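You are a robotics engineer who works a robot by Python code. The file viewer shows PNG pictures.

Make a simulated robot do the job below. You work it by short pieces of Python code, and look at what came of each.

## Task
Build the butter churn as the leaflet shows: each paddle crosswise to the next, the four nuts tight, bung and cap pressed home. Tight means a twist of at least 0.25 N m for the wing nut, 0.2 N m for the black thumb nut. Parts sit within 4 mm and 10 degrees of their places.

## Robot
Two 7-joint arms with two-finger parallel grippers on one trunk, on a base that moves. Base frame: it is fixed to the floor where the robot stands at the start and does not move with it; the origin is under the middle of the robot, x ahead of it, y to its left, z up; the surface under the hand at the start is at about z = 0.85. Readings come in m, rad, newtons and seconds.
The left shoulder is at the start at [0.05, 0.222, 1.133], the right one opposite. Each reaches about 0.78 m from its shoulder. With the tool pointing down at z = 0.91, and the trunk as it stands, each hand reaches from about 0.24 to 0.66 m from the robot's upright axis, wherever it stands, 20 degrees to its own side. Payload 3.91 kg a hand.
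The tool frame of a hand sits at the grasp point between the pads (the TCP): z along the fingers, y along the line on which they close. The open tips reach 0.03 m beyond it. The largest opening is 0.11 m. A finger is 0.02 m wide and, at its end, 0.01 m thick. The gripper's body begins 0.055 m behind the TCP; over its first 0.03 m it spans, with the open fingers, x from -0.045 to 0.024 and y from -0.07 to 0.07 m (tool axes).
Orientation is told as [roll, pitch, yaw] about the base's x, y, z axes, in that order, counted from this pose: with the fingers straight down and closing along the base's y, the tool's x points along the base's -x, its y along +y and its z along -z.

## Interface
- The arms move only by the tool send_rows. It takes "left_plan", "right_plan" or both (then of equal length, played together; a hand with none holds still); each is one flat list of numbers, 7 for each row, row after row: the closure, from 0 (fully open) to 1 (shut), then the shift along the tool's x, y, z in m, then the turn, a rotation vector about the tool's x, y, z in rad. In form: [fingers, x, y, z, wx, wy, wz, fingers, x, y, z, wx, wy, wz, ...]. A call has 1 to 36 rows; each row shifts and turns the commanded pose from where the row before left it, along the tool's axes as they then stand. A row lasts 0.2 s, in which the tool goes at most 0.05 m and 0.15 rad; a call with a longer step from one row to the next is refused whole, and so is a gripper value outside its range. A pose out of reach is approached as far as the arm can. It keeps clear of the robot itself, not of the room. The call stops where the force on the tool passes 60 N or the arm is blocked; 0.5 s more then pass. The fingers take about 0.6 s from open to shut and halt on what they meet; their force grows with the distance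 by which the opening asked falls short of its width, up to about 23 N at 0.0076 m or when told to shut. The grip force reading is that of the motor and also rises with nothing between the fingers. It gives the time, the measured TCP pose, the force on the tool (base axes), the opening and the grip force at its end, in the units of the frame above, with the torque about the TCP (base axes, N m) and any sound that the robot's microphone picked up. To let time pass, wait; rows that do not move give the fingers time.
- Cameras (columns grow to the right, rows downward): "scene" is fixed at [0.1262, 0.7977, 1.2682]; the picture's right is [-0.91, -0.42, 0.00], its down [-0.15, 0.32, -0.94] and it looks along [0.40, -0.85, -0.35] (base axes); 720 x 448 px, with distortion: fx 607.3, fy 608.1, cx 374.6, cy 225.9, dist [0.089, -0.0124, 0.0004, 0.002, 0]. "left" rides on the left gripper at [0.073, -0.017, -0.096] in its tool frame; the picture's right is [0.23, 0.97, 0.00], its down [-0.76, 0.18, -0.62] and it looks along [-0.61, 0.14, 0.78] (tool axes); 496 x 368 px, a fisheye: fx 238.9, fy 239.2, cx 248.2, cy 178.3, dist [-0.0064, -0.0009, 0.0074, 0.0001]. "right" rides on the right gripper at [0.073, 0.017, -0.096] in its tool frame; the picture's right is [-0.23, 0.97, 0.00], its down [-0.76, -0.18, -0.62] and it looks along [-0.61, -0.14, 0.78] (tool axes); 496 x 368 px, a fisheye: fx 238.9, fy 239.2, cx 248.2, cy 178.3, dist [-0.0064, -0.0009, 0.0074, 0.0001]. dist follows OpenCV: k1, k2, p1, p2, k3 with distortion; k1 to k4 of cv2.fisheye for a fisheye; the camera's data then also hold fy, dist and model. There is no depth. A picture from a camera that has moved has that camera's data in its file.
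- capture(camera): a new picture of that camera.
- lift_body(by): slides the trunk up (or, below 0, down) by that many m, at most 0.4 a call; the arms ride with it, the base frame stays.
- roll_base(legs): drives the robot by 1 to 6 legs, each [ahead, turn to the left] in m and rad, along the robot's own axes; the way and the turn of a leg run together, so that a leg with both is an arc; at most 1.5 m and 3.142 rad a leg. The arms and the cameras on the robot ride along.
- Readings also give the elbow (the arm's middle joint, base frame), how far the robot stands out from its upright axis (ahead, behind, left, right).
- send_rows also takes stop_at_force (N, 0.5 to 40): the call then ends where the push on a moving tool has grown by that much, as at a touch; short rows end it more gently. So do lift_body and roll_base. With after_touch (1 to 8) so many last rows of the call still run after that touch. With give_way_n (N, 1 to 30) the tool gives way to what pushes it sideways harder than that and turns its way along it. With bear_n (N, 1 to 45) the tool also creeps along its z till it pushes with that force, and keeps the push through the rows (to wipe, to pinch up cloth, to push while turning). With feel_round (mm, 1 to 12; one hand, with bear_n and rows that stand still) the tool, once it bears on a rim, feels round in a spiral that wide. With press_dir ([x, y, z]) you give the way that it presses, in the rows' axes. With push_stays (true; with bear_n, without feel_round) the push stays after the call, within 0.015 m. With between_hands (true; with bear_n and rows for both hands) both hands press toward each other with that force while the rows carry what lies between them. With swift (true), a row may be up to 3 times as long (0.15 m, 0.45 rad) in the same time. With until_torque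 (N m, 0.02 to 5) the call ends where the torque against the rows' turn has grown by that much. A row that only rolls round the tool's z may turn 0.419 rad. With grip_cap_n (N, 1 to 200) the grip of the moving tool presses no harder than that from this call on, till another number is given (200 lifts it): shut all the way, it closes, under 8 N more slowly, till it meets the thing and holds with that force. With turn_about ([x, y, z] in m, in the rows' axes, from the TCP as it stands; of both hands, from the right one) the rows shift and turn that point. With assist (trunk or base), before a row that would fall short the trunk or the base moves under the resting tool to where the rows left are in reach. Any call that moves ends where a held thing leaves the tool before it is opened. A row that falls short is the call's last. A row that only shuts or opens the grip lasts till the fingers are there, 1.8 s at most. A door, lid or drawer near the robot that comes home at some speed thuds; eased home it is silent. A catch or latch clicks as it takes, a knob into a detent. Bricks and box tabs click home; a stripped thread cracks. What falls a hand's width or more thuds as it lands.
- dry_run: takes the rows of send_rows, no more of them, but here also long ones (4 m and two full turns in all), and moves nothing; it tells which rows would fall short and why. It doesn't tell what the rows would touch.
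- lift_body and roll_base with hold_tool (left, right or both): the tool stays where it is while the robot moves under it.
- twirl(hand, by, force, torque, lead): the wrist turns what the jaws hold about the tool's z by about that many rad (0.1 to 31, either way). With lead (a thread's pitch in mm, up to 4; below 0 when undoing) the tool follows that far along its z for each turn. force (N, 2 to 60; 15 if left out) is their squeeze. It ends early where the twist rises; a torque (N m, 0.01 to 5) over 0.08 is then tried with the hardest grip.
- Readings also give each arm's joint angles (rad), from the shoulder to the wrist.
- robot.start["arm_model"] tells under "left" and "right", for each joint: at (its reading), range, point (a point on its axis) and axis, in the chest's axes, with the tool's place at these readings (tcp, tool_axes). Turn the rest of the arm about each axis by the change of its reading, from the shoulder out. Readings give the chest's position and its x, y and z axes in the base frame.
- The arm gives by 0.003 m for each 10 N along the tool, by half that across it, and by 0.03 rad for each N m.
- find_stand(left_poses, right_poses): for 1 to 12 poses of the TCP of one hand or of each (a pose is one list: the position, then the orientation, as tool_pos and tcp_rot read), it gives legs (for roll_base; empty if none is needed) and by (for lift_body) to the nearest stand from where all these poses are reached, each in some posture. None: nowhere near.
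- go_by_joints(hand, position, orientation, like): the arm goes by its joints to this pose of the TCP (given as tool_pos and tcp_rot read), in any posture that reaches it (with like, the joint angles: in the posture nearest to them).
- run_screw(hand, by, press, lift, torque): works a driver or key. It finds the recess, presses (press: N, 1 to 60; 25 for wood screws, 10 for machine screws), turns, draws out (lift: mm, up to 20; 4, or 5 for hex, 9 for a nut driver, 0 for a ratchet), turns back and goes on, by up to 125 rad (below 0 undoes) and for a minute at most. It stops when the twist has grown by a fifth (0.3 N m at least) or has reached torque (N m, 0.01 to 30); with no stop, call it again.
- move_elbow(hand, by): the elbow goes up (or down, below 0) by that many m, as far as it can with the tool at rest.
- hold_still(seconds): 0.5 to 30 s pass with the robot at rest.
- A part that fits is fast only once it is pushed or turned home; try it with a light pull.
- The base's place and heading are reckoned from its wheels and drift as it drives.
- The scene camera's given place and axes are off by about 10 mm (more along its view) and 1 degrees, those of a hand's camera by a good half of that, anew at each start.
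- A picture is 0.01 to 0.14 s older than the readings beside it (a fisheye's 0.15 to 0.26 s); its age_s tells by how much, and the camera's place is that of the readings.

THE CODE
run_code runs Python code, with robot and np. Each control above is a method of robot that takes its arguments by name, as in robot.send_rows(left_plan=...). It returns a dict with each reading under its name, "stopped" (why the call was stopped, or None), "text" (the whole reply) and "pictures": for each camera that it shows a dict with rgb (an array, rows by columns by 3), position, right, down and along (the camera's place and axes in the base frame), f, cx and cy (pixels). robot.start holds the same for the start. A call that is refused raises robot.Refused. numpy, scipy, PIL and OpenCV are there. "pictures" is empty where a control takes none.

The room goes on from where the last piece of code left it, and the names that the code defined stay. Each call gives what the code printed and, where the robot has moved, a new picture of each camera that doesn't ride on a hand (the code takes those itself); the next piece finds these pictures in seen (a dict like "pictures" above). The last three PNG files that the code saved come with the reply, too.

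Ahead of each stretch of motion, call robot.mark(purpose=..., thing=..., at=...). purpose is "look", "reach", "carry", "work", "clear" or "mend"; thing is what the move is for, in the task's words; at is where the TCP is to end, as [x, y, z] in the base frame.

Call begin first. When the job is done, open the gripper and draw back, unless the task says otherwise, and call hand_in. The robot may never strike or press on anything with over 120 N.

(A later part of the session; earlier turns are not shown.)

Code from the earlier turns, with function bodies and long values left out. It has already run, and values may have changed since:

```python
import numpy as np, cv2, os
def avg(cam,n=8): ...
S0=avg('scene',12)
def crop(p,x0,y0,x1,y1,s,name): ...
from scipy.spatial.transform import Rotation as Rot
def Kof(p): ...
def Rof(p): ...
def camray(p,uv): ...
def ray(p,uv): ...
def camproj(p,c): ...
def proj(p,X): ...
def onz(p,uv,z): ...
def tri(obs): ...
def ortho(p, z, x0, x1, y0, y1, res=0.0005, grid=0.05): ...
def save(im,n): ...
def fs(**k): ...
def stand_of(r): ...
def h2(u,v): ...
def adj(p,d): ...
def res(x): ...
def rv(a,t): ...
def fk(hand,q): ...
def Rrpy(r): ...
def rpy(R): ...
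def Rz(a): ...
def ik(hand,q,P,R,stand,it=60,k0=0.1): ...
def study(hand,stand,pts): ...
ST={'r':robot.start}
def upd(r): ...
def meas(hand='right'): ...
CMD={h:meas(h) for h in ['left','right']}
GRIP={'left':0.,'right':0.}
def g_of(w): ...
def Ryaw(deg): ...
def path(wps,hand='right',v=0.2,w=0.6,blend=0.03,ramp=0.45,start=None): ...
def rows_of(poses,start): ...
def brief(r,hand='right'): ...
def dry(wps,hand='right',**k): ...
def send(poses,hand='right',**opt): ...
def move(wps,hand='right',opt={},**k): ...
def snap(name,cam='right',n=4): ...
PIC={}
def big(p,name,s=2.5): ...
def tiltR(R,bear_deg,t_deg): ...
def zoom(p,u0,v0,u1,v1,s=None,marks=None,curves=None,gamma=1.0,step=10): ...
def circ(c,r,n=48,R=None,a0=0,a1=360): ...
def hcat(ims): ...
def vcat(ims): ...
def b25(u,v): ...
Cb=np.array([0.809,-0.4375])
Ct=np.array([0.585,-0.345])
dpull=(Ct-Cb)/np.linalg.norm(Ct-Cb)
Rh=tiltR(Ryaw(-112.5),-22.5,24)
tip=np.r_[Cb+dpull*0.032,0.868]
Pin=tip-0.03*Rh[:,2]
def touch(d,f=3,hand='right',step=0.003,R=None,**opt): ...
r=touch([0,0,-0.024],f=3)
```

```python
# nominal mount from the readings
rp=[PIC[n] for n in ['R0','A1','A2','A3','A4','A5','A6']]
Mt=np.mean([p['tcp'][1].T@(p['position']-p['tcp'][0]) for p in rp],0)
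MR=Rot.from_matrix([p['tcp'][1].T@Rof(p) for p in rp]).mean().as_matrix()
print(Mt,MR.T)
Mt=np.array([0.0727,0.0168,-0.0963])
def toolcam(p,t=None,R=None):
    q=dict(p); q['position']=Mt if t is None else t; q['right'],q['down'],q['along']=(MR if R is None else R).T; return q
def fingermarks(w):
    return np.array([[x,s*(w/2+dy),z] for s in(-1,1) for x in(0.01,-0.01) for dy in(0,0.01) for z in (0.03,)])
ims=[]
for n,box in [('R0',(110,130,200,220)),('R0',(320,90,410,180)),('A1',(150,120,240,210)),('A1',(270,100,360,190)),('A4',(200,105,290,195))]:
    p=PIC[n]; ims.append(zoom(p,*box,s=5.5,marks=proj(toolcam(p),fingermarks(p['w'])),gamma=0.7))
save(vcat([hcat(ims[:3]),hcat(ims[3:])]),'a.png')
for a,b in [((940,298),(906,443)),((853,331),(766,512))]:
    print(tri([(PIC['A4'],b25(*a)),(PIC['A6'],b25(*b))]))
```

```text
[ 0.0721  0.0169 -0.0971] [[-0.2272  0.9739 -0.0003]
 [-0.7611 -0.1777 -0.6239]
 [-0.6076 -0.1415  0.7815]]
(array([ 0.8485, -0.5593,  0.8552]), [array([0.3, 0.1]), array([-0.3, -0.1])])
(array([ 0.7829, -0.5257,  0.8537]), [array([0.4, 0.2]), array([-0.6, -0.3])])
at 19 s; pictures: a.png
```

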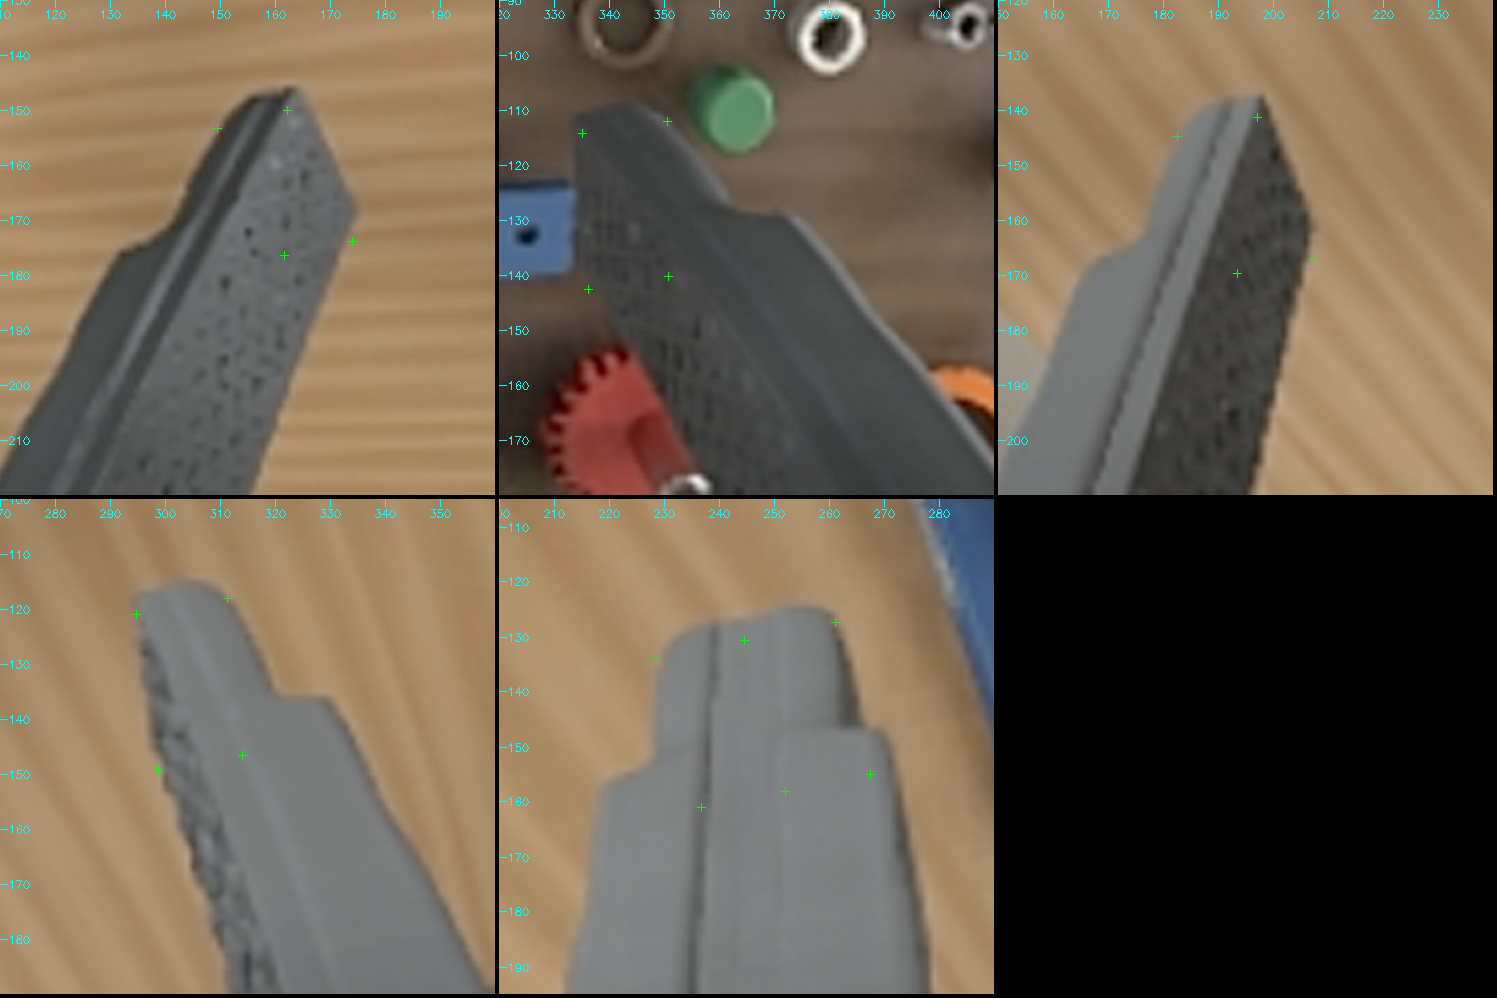

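```python
r=touch([0,0,-0.010],f=4,step=0.002)
```

```text
t 20.3 stop stopped in row 3 (right hand): the force on the tool changed by as much as was asked; the commanded pose now lies on the row's line, as far along as the tool got pos [0.7673, -0.4201, 0.8928] rpy [  24.     0.3 -113. ] F [-1.8, 2.0, 2.9] T [-0.01, 0.01, -0.03] w 0.0 gf 18.3 q [ 2.14  1.83 -2.08  0.49 -1.71  1.05 -1.48] elb [0.4299, -0.284, 1.0942] chest z 1.1372
    right joints allow a turn about the tool's z of: [4.538, -1.396] | stopped in row 3 (right hand): the force on the tool changed by as much as was asked; the commanded pose now lies on the row's line, as far along as the tool got
    meas-cmd mm [0. 0. 0.] deg [0. 0. 0.]
at 20 s; pictures: scene
```

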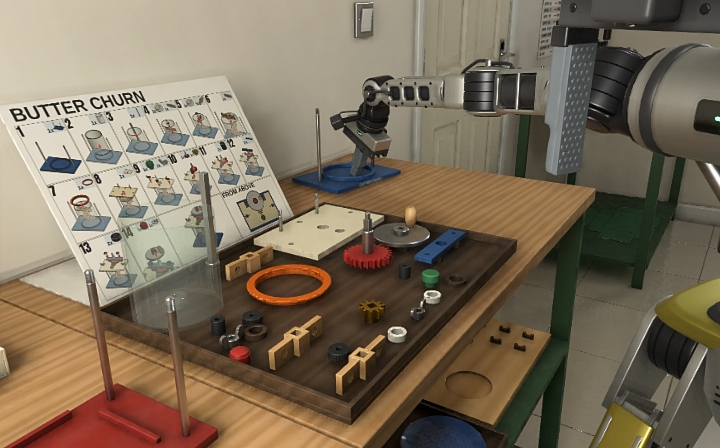

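```python
robot.mark(purpose='carry',thing='blue base',at=[0.535,-0.325,0.895])
P,R=CMD['right']; d3=np.r_[dpull,0]
poses=[(P+[0,0,0.002]+d3*0.005*(i+1),R,GRIP['right']) for i in range(8)]
r=send(poses,stop_at_force=12)
big(snap('A7'),'a.png')
```

```text
t 22.2 stop stopped in row 7 (right hand): the force on the tool changed by as much as was asked; the commanded pose now lies on the row's line, as far along as the tool got pos [0.746, -0.4122, 0.8954] rpy [  24.5   -0.1 -112.7] F [-0.1, 0.4, -1.0] T [-0.01, -0.02, 0.02] w 0.0 gf 18.6 q [ 1.95  1.98 -1.9   0.8  -1.81  1.08 -1.31] elb [0.3936, -0.3143, 1.0913] chest z 1.1373
    right joints allow a turn about the tool's z of: [4.363, -1.571] | stopped in row 7 (right hand): the force on the tool changed by as much as was asked; the commanded pose now lies on the row's line, as far along as the tool got
    meas-cmd mm [0. 0. 0.] deg [0. 0. 0.]
at 22 s; pictures: scene, a.png
```

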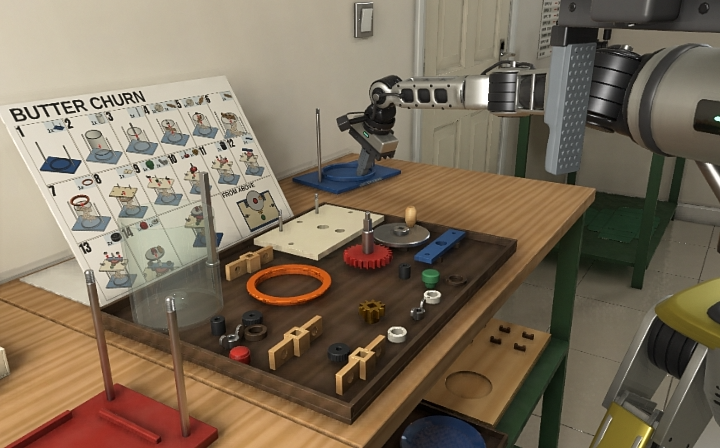

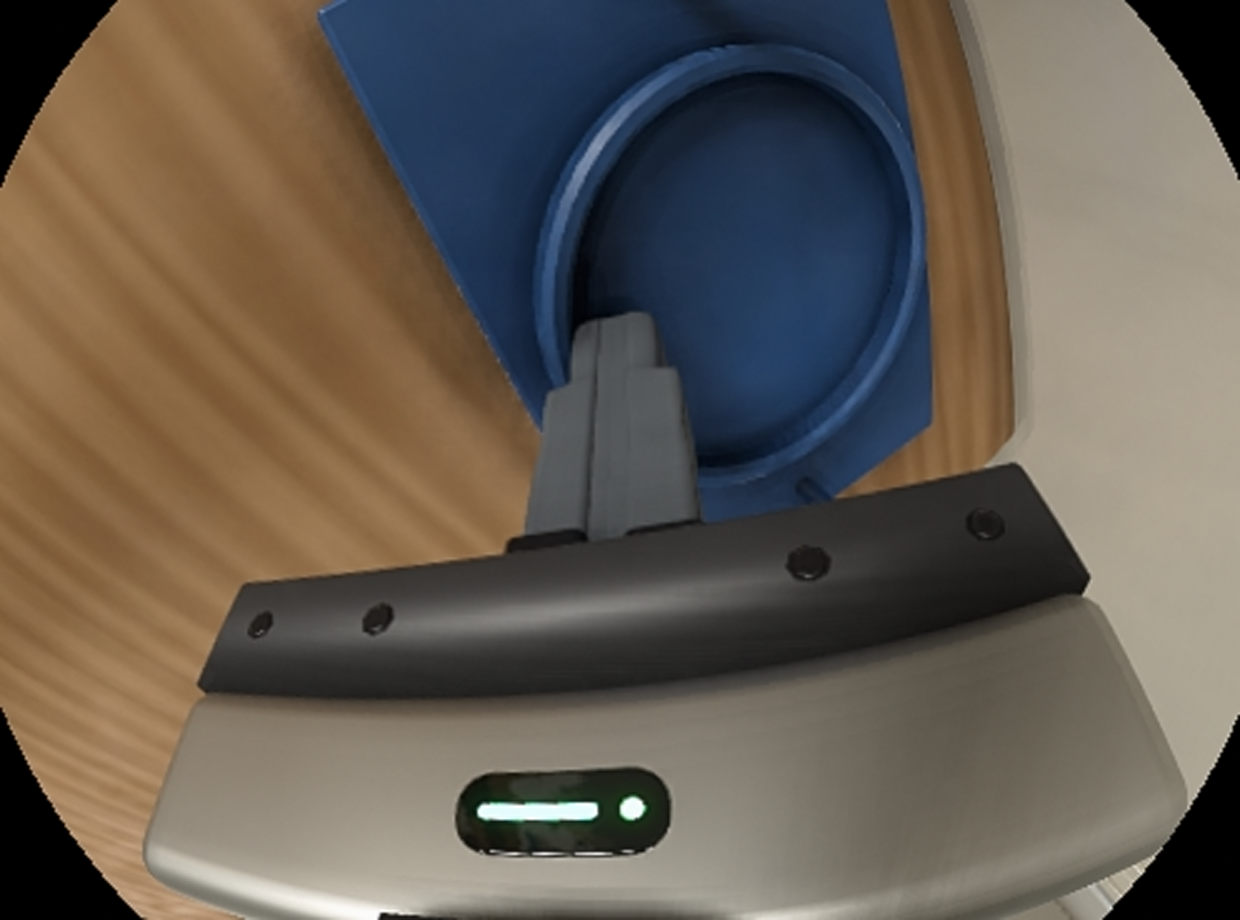

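```python
S1=avg('scene',12)
save(vcat([zoom(S0,285,150,410,200,s=9),zoom(S1,285,150,410,200,s=9)]),'a.png')
def shift(a,b,box):
    u0,v0,u1,v1=box; A=cv2.cvtColor(a['rgb'],cv2.COLOR_RGB2GRAY).astype(np.float32); B=cv2.cvtColor(b['rgb'],cv2.COLOR_RGB2GRAY).astype(np.float32)
    Wm=np.float32([[1,0,u0],[0,1,v0]]); cc,Wm=cv2.findTransformECC(A[v0:v1,u0:u1],B,Wm,cv2.MOTION_TRANSLATION,(3,100,1e-6),None,1)
    return np.round(Wm[:,2]-[u0,v0],3),round(cc,3)
print('rod',shift(S0,S1,(310,102,328,150)),'corner',shift(S0,S1,(290,172,345,195)),'ref',shift(S0,S1,(340,205,400,270)))
a=ortho(PIC['A6'],0.861,0.69,0.91,-0.58,-0.3,0.0004,0.02); b=ortho(PIC['A7'],0.861,0.69,0.91,-0.58,-0.3,0.0004,0.02)
save(hcat([a,b]),'b.png')
```

```text
rod (array([ 0.22 , -0.906]), 0.901) corner (array([0.145, 0.117]), 0.977) ref (array([0.06 , 0.075]), 0.988)
at 22 s; pictures: a.png, b.png
```

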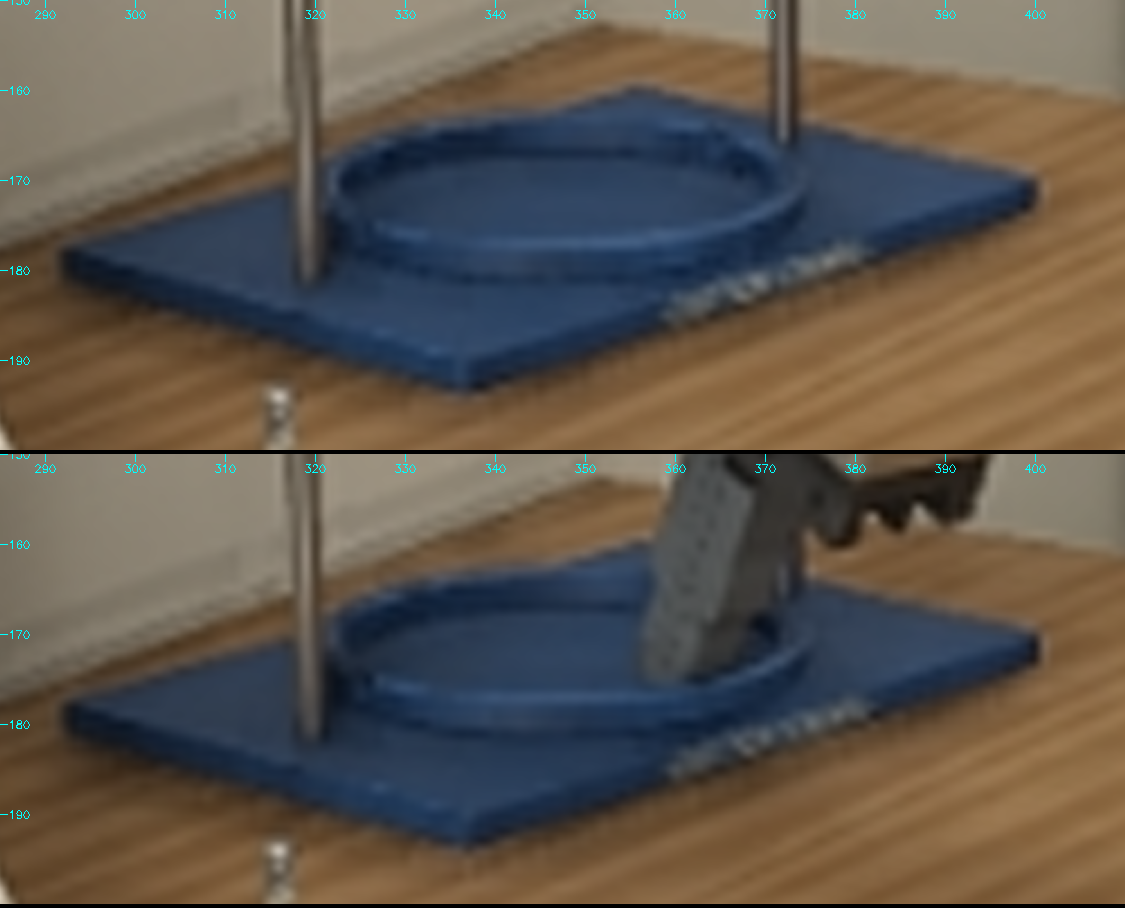

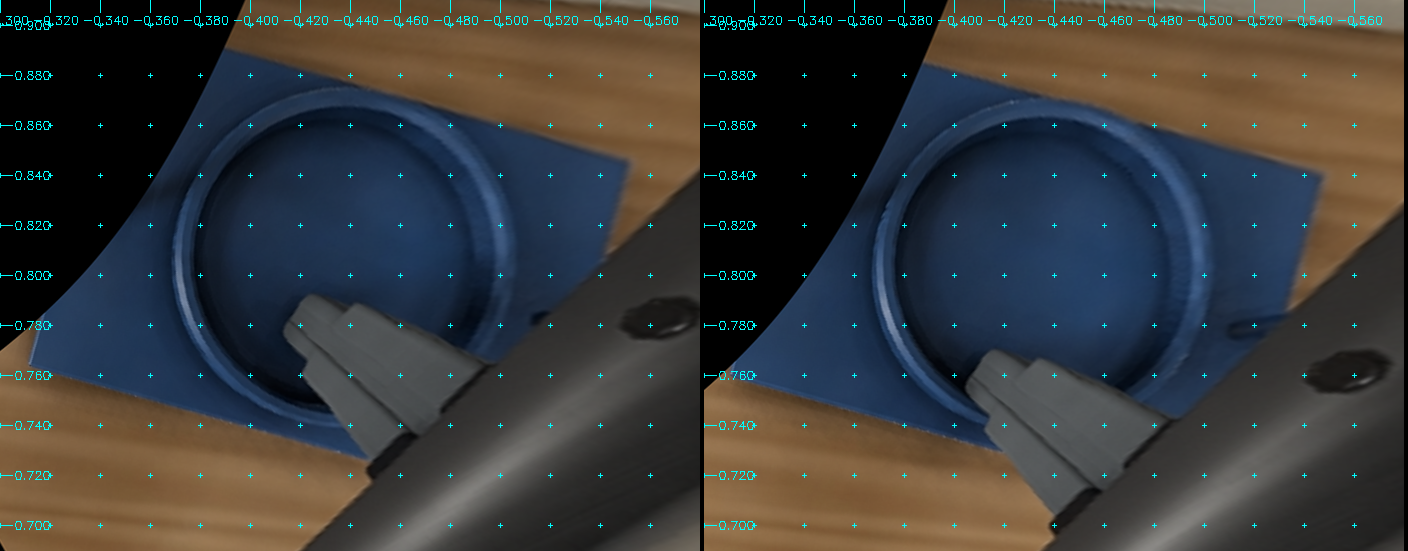

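```python
p=snap('A8')
print([ (PIC[n]['position'],PIC[n]['age_s']) for n in ['A5','A6','A7','A8']])
print('A7->A8',shift(PIC['A7'],PIC['A8'],(200,10,380,120)),'A5->A6',shift(PIC['A5'],PIC['A6'],(170,10,360,120)))
d=np.abs(S0['rgb'].astype(float)/S0['rgb'][200:300,0:500].mean()-S1['rgb'].astype(float)/S1['rgb'][200:300,0:500].mean()).mean(2)
save(cv2.resize(np.clip(d*900,0,255).astype(np.uint8),None,fx=2,fy=2,interpolation=cv2.INTER_NEAREST),'a.png')
for i in range(4):
    q=robot.capture(camera='scene')['pictures']['scene']; print(shift(S0,q,(290,172,345,195)),shift(S0,q,(340,205,400,270)),shift(S0,q,(20,100,200,200)))
```

```text
[(array([ 0.7741, -0.3445,  0.9902]), 0.197), (array([ 0.774 , -0.3446,  0.9895]), 0.192), (array([ 0.7507, -0.3352,  0.9895]), 0.178), (array([ 0.7507, -0.3352,  0.9895]), 0.178)]
A7->A8 (array([-0.   ,  0.003]), 0.999) A5->A6 (array([ 0.889, -0.543]), 0.991)
(array([0.13 , 0.108]), 0.977) (array([0.06 , 0.068]), 0.988) (array([ 0.015, -0.005]), 0.999)
(array([0.156, 0.107]), 0.977) (array([0.054, 0.085]), 0.988) (array([ 0.015, -0.005]), 0.999)
(array([0.13 , 0.111]), 0.977) (array([0.059, 0.082]), 0.988) (array([ 0.015, -0.005]), 0.999)
(array([0.151, 0.119]), 0.977) (array([0.043, 0.085]), 0.988) (array([ 0.015, -0.005]), 0.999)
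at 22 s; pictures: a.png
```

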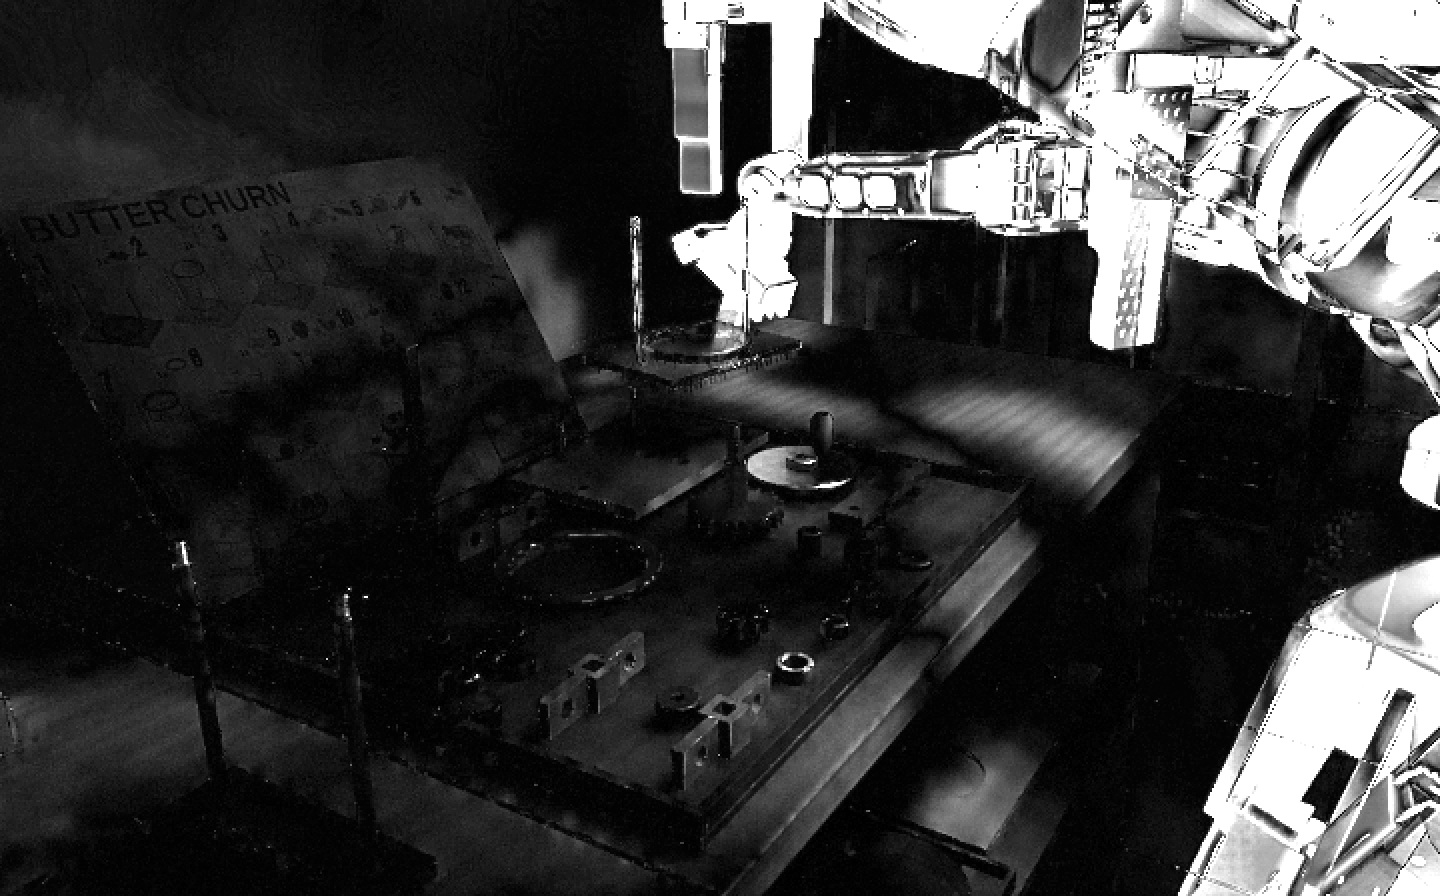

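```python
P,R=CMD['right']; tip0=P+0.03*R[:,2]; print(tip0)
def hookpose(s,t):
    Rr=tiltR(Ryaw(-112.5),-22.5,t); tp=tip0+d3*s; tp[2]=0.8635+0.009*np.sin(np.radians(t))
    return tp-0.03*Rr[:,2],Rr,GRIP['right']
poses=[hookpose(0.005*(i+1),24-0.8*(i+1)) for i in range(7)]
r=send(poses,stop_at_force=24)
q=avg('scene',3); print(shift(S0,q,(290,172,345,195)))
```

```text
[ 0.7575 -0.417   0.8681]
t 23.5 stop stopped in row 4 (right hand): the force on the tool changed by as much as was asked; the commanded pose now lies on the row's line, as far along as the tool got pos [0.7425, -0.4113, 0.8959] rpy [  23.3   -0.1 -111.8] F [0.8, 1.1, -0.6] T [-0.01, 0.03, 0.01] w 0.0 gf 18.2 q [ 1.93  1.98 -1.88  0.81 -1.79  1.1  -1.33] elb [0.3917, -0.3144, 1.0967] chest z 1.1372
    right joints allow a turn about the tool's z of: [4.363, -1.571] | stopped in row 4 (right hand): the force on the tool changed by as much as was asked; the commanded pose now lies on the row's line, as far along as the tool got
    meas-cmd mm [0. 0. 0.] deg [0. 0. 0.]
(array([0.704, 0.34 ]), 0.941)
at 24 s; pictures: scene
```

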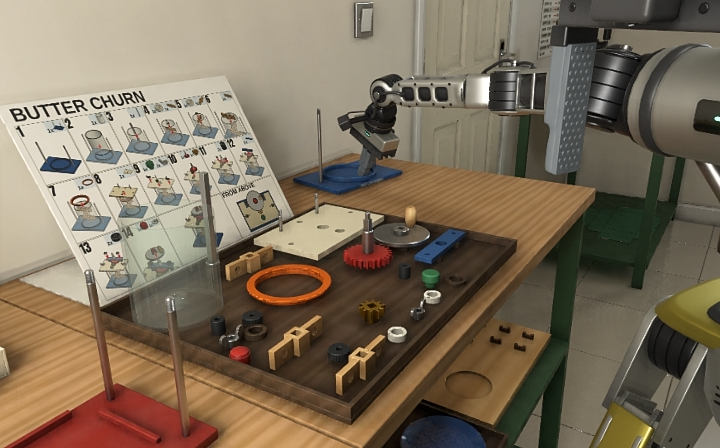

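```python
P,R=CMD['right']; tip0=P+0.03*R[:,2]; print(tip0)
def hookpose(s,t,z):
    Rr=tiltR(Ryaw(-112.3),-22.5,t); tp=tip0+d3*s; tp[2]=z
    return tp-0.03*Rr[:,2],Rr,GRIP['right']
poses=[hookpose(0.005*(i+1),23-1.1*(i+1),tip0[2]+min(0.0015,0.0005*i)) for i in range(8)]
r=send(poses,stop_at_force=35)
big(snap('A9'),'a.png')
```

```text
[ 0.7535 -0.4157  0.8683]
t 25.6 stop None pos [0.7172, -0.3979, 0.9005] rpy [  16.3    0.1 -112.5] F [18.2, -7.6, 3.8] T [-0.33, -0.51, -0.07] w 0.0 gf 17.1 q [ 1.85  2.01 -1.8   0.9  -1.76  1.24 -1.28] elb [0.3842, -0.3233, 1.0997] chest z 1.1364
    right joints allow a turn about the tool's z of: [4.363, -1.571]
    meas-cmd mm [ 7.5 -0.3  1.6] deg [-0.71 -2.01 -0.22]
at 26 s; pictures: scene, a.png
```

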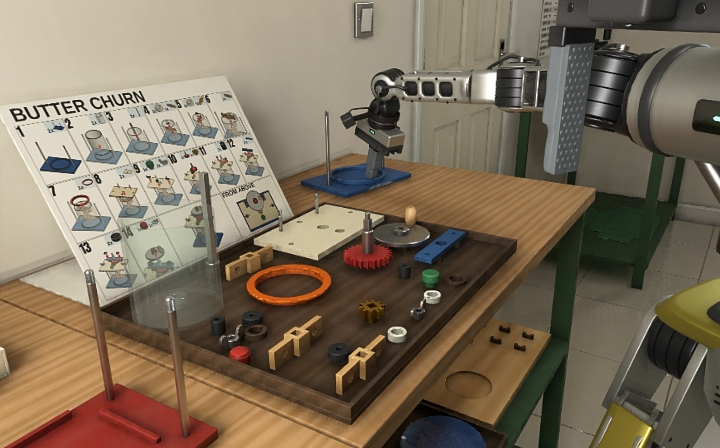

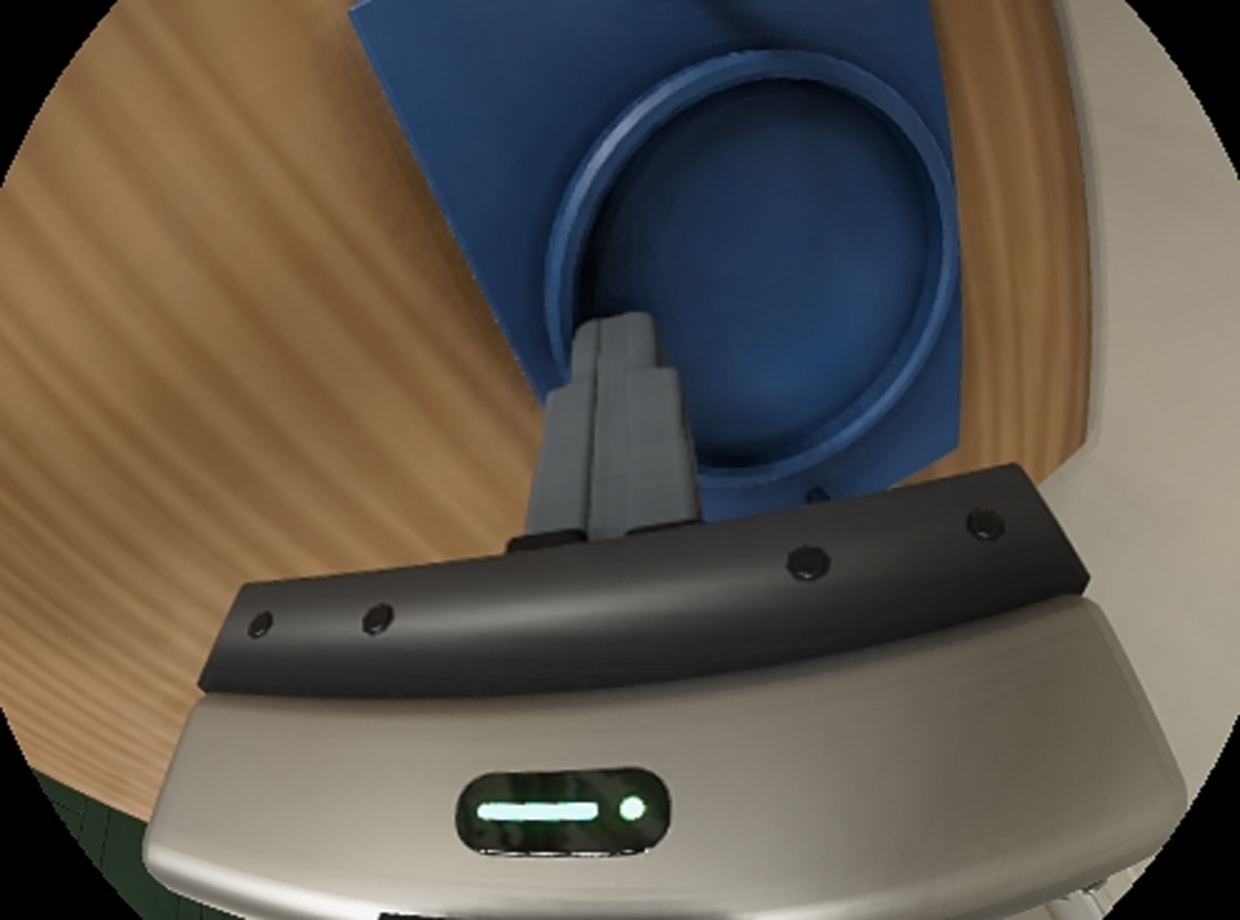

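```python
wps=[hookpose(0.075,10,0.8678)[:2],hookpose(0.243,8,0.8672)[:2]]
ps=path(wps,v=0.07)
print(robot.dry_run(right_plan=rows_of(ps,CMD['right']))['text'])
r=send(ps)
big(snap('A10'),'a.png')
```

```text
every row is in reach
t 29.6 stop None pos [0.5345, -0.3227, 0.9009] rpy [  10.1    0.2 -112.4] F [18.0, -7.2, 6.4] T [-0.09, -0.56, -0.02] w 0.0 gf 17.9 q [ 1.52  2.56 -1.74  1.91 -1.72  1.24 -0.83] elb [0.2254, -0.3806, 1.1441] chest z 1.1379
    right joints allow a turn about the tool's z of: [3.84, -2.094]
    meas-cmd mm [ 9.5 -1.3  4. ] deg [-0.63 -2.06 -0.12]
at 30 s; pictures: scene, a.png
```

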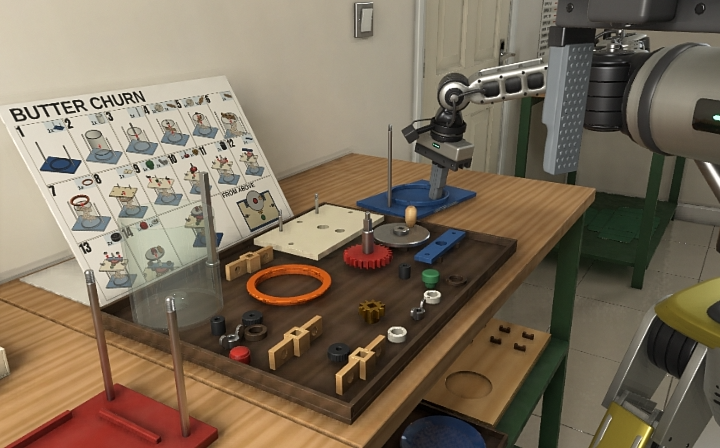

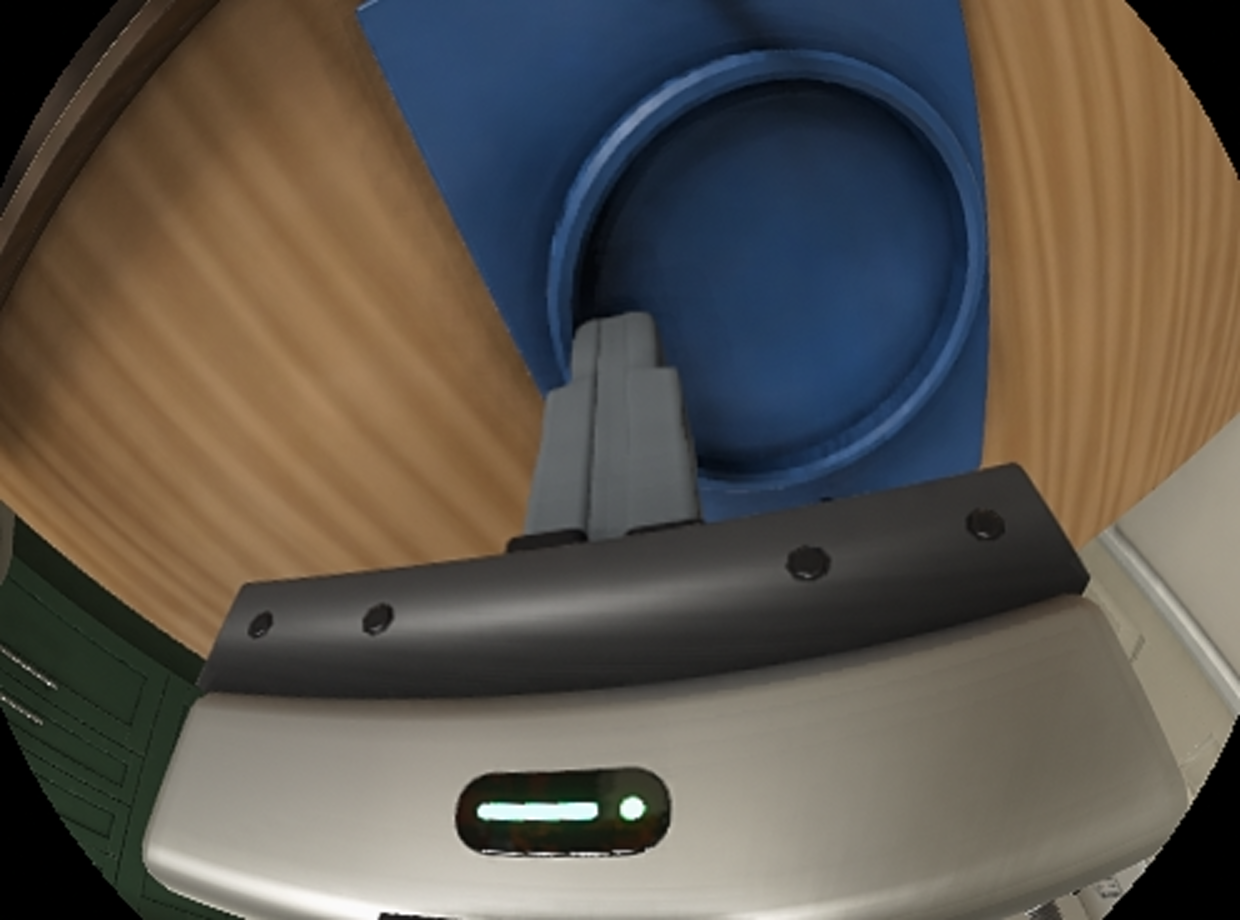

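```python
robot.mark(purpose='clear',thing='blue base',at=[0.54,-0.326,1.0])
P,R=CMD['right']
def still(n=2,hand='right'): return [(CMD[hand][0],CMD[hand][1],GRIP[hand])]*n
ps=path([(P-d3*0.012+[0,0,0.003],R),(P-d3*0.018+[0,0,0.02],R)],v=0.08)
r=send(ps); snap('B1')
z0=ST['r']['chest position'][2]
r=upd(robot.lift_body(by=0.09)); brief(r); print(r['trunk travel left (down, up)'])
print(CMD['right'][0]+[0,0,0.09],meas()[0])
CMD['right']=meas(); CMD['left']=meas('left')
big(snap('B2'),'a.png')
```

```text
t 31.0 stop None pos [0.5435, -0.3282, 0.9153] rpy [   8.1   -0.2 -112.3] F [0.4, -0.1, -0.1] T [0.01, 0.02, 0.0] w 0.0 gf 17.9 q [ 1.5   2.52 -1.69  1.84 -1.65  1.3  -0.87] elb [0.2414, -0.3774, 1.1496] chest z 1.1378
    right joints allow a turn about the tool's z of: [3.84, -2.094]
    meas-cmd mm [ 1.8  0.1 -1.6] deg [-0.18 -0.07  0.  ]
t 32.6 stop None pos [0.5436, -0.327, 1.0067] rpy [   8.1   -0.1 -112.3] F [0.1, 0.5, 0.3] T [0.03, 0.0, -0.01] w 0.0 gf 18.2 q [ 1.48  2.52 -1.68  1.84 -1.64  1.29 -0.87] elb [0.2425, -0.3765, 1.2465] chest z 1.2265
[-0.469, 0.014]
[ 0.5417 -0.3283  1.0069] [ 0.5436 -0.327   1.0067]
at 33 s; pictures: scene, a.png
```

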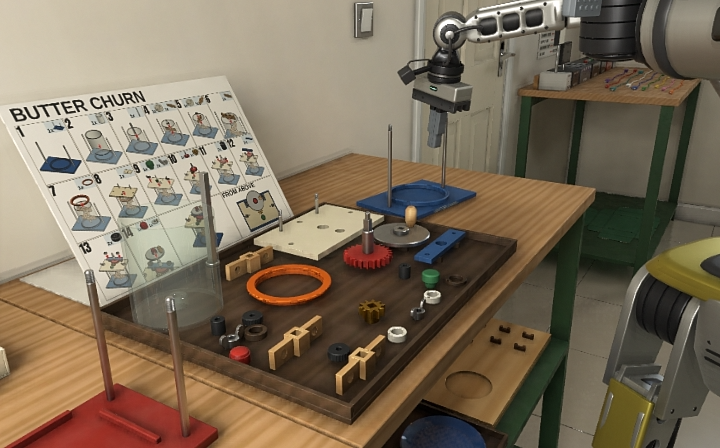

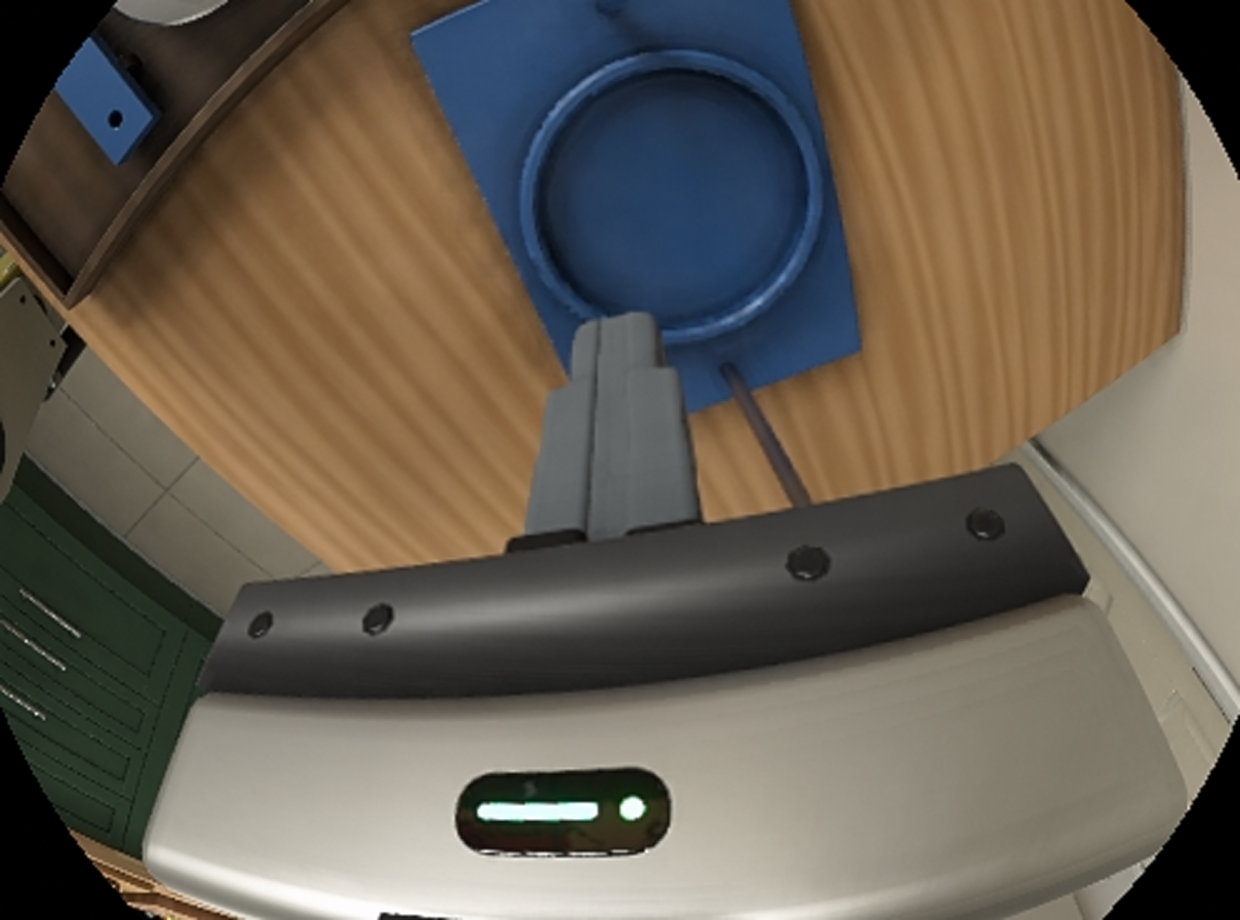

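```python
robot.mark(purpose='reach',thing='glass jar',at=[0.63,0.26,1.0])
Ry=Ryaw(-95)
wp1=[([0.545,-0.30,1.07],None,0.02),([0.57,-0.13,1.09],Ry,0.04)]
dry(wp1+[([0.61,0.13,1.09],Ry),([0.63,0.26,1.07],Ry),([0.63,0.26,1.0],Ry)])
r=move(wp1); pa=snap('C1a')
r=upd(robot.hold_still(seconds=0.5)); brief(r); pb=snap('C1')
print(shift(pa,pb,(200,10,380,110)),pa['position'],pb['position'])
big(pb,'a.png')
```

```text
21 rows; every row is in reach
t 35.2 stop None pos [0.5694, -0.1294, 1.0895] rpy [ -0.1  -0.1 -95.1] F [0.1, -0.3, 0.8] T [0.01, -0.01, 0.03] w 0.0399 gf 0.1 q [ 1.3   2.08 -1.24  1.94 -1.41  1.62 -0.62] elb [0.3693, -0.3361, 1.2641] chest z 1.2238
    right joints allow a turn about the tool's z of: [3.665, -2.269]
    meas-cmd mm [-0.6  0.6 -0.5] deg [-0.11  0.07 -0.11]
t 35.7 stop None pos [0.5693, -0.1295, 1.0894] rpy [ -0.1  -0.2 -95.1] F [0.9, -0.5, 0.1] T [0.0, 0.02, -0.04] w 0.0399 gf 0.0 q [ 1.3   2.08 -1.24  1.94 -1.41  1.62 -0.62] elb [0.3693, -0.3361, 1.2641] chest z 1.2238
(array([-0.075, -0.18 ]), 0.998) [ 0.5921 -0.0598  1.1866] [ 0.592  -0.0598  1.1865]
at 36 s; pictures: scene, a.png
```

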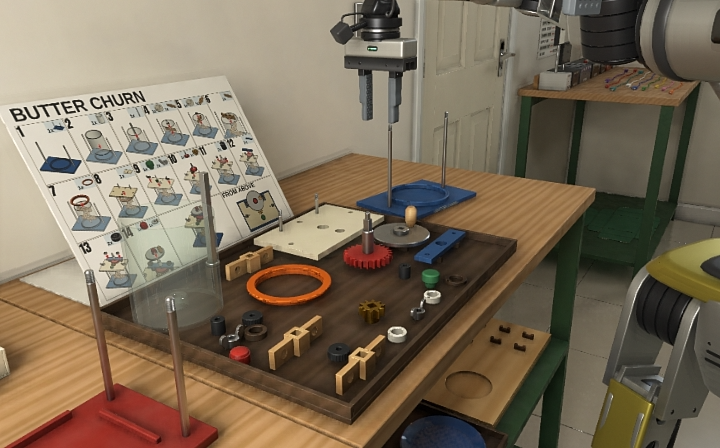

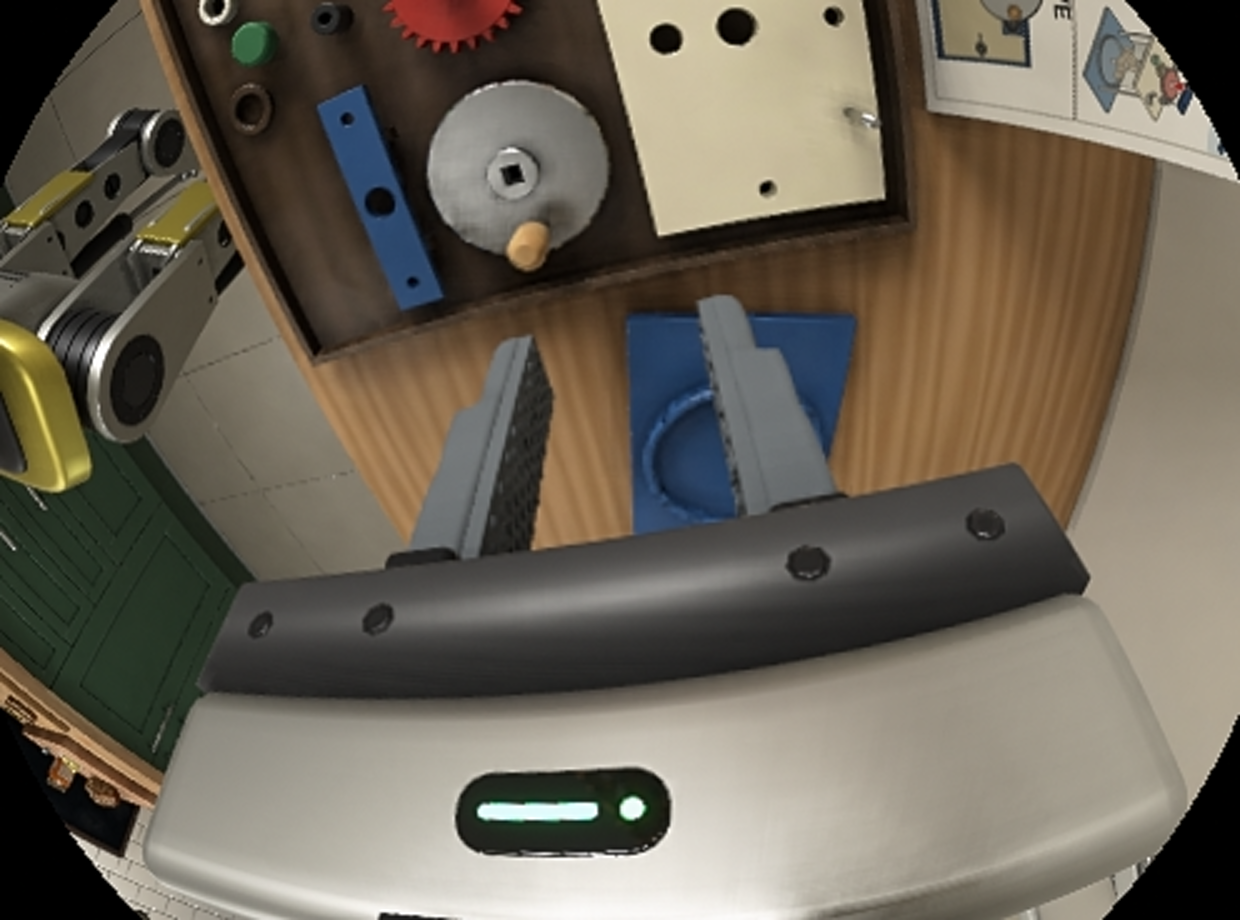

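```python
r=move([([0.60,0.09,1.09],Ry,0.04)]); big(snap('C2'),'a.png')
r=move([([0.622,0.255,1.075],Ry,0.04)]); big(snap('C3'),'b.png')
```

```text
t 37.9 stop None pos [0.6011, 0.0908, 1.0902] rpy [ -0.1  -0.2 -95.1] F [0.3, -0.1, 0.1] T [0.01, 0.02, 0.01] w 0.0399 gf 0.1 q [ 1.34  1.34 -1.12  1.64 -1.61  1.8  -0.22] elb [0.4948, -0.1741, 1.2159] chest z 1.226
    right joints allow a turn about the tool's z of: [3.142, -2.793]
    meas-cmd mm [1.1 0.8 0.2] deg [-0.22  0.08 -0.11]
t 39.9 stop None pos [0.6238, 0.2549, 1.075] rpy [ -0.1  -0.2 -95.1] F [0.3, -0.8, -0.2] T [0.0, -0.03, 0.0] w 0.0399 gf 0.0 q [ 1.46  0.75 -1.18  1.   -1.81  1.79 -0.3 ] elb [0.5004, 0.0013, 1.2096] chest z 1.226
    right joints allow a turn about the tool's z of: [3.316, -2.618]
    meas-cmd mm [ 1.8 -0.1  0. ] deg [-0.22  0.08 -0.11]
at 40 s; pictures: scene, a.png, b.png
```

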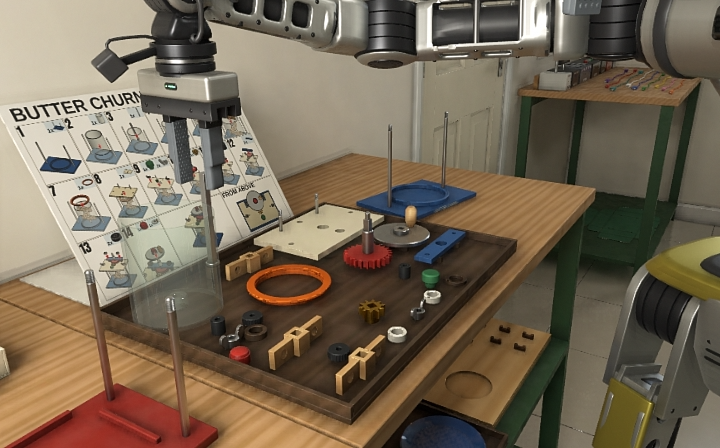

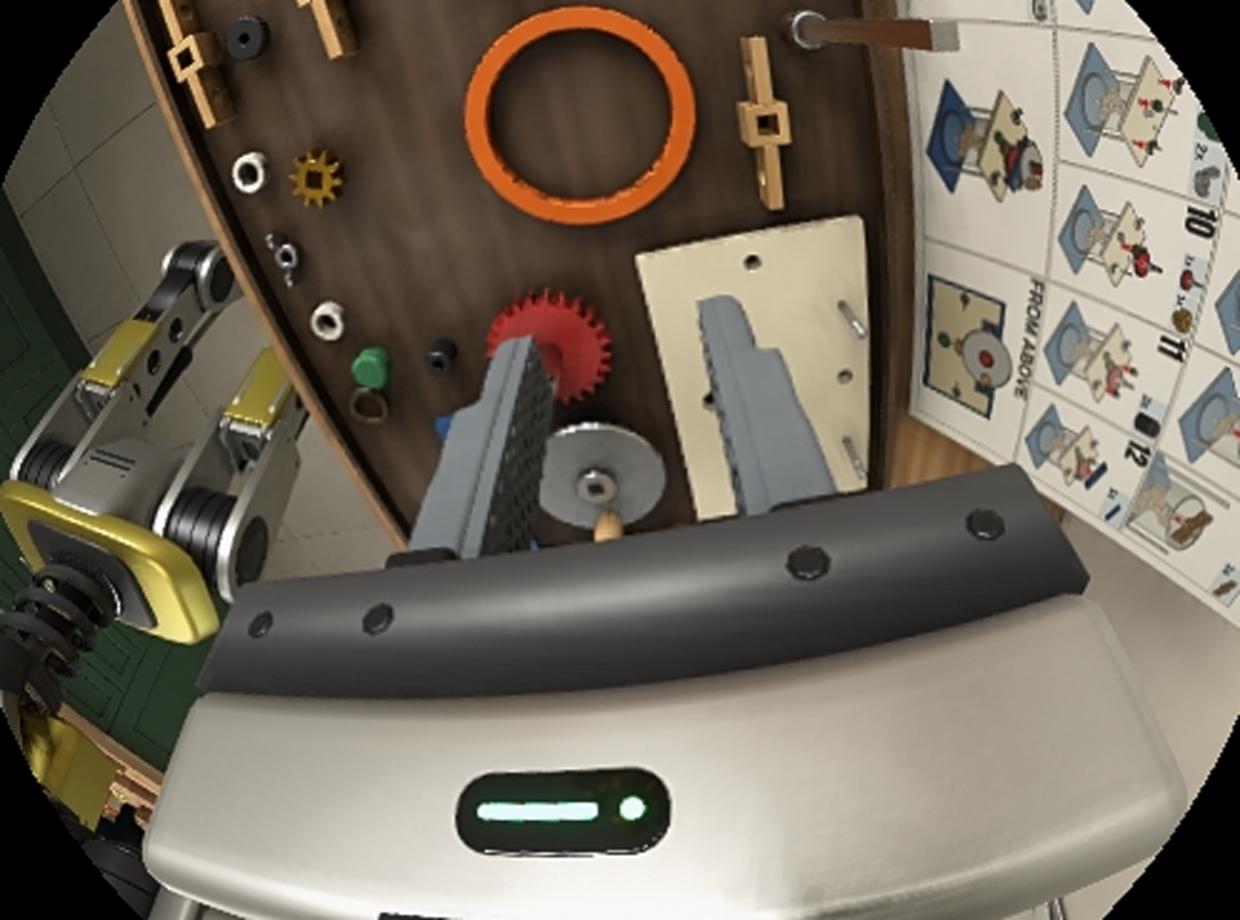

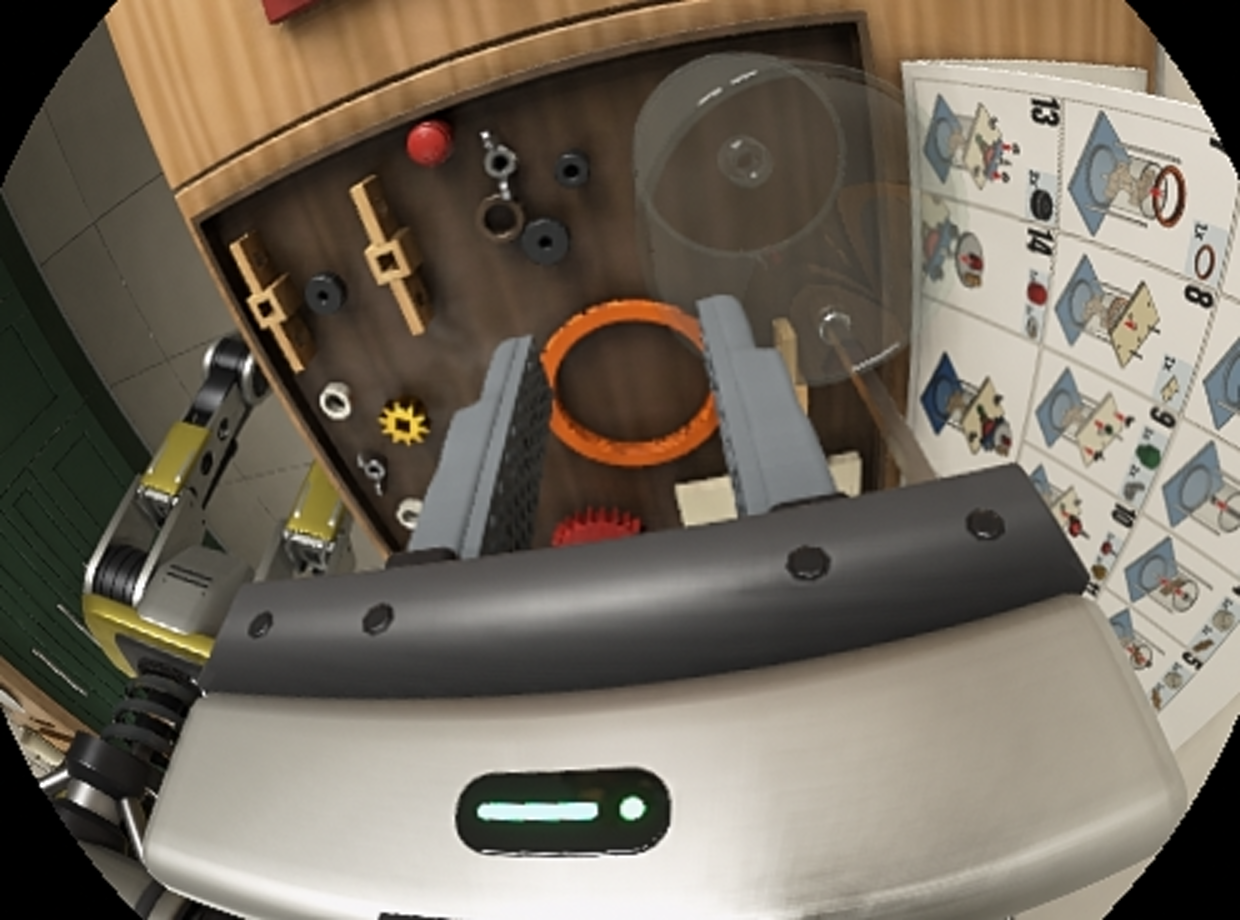

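```python
save(zoom(PIC['C1'],70,0,380,160,s=5,gamma=0.8),'a.png')
save(zoom(PIC['C2'],60,0,390,220,s=4.6,gamma=0.8),'b.png')
save(zoom(PIC['C3'],65,0,385,215,s=4.8,gamma=0.8),'c.png')
```

```text
at 40 s; pictures: a.png, b.png, c.png
```

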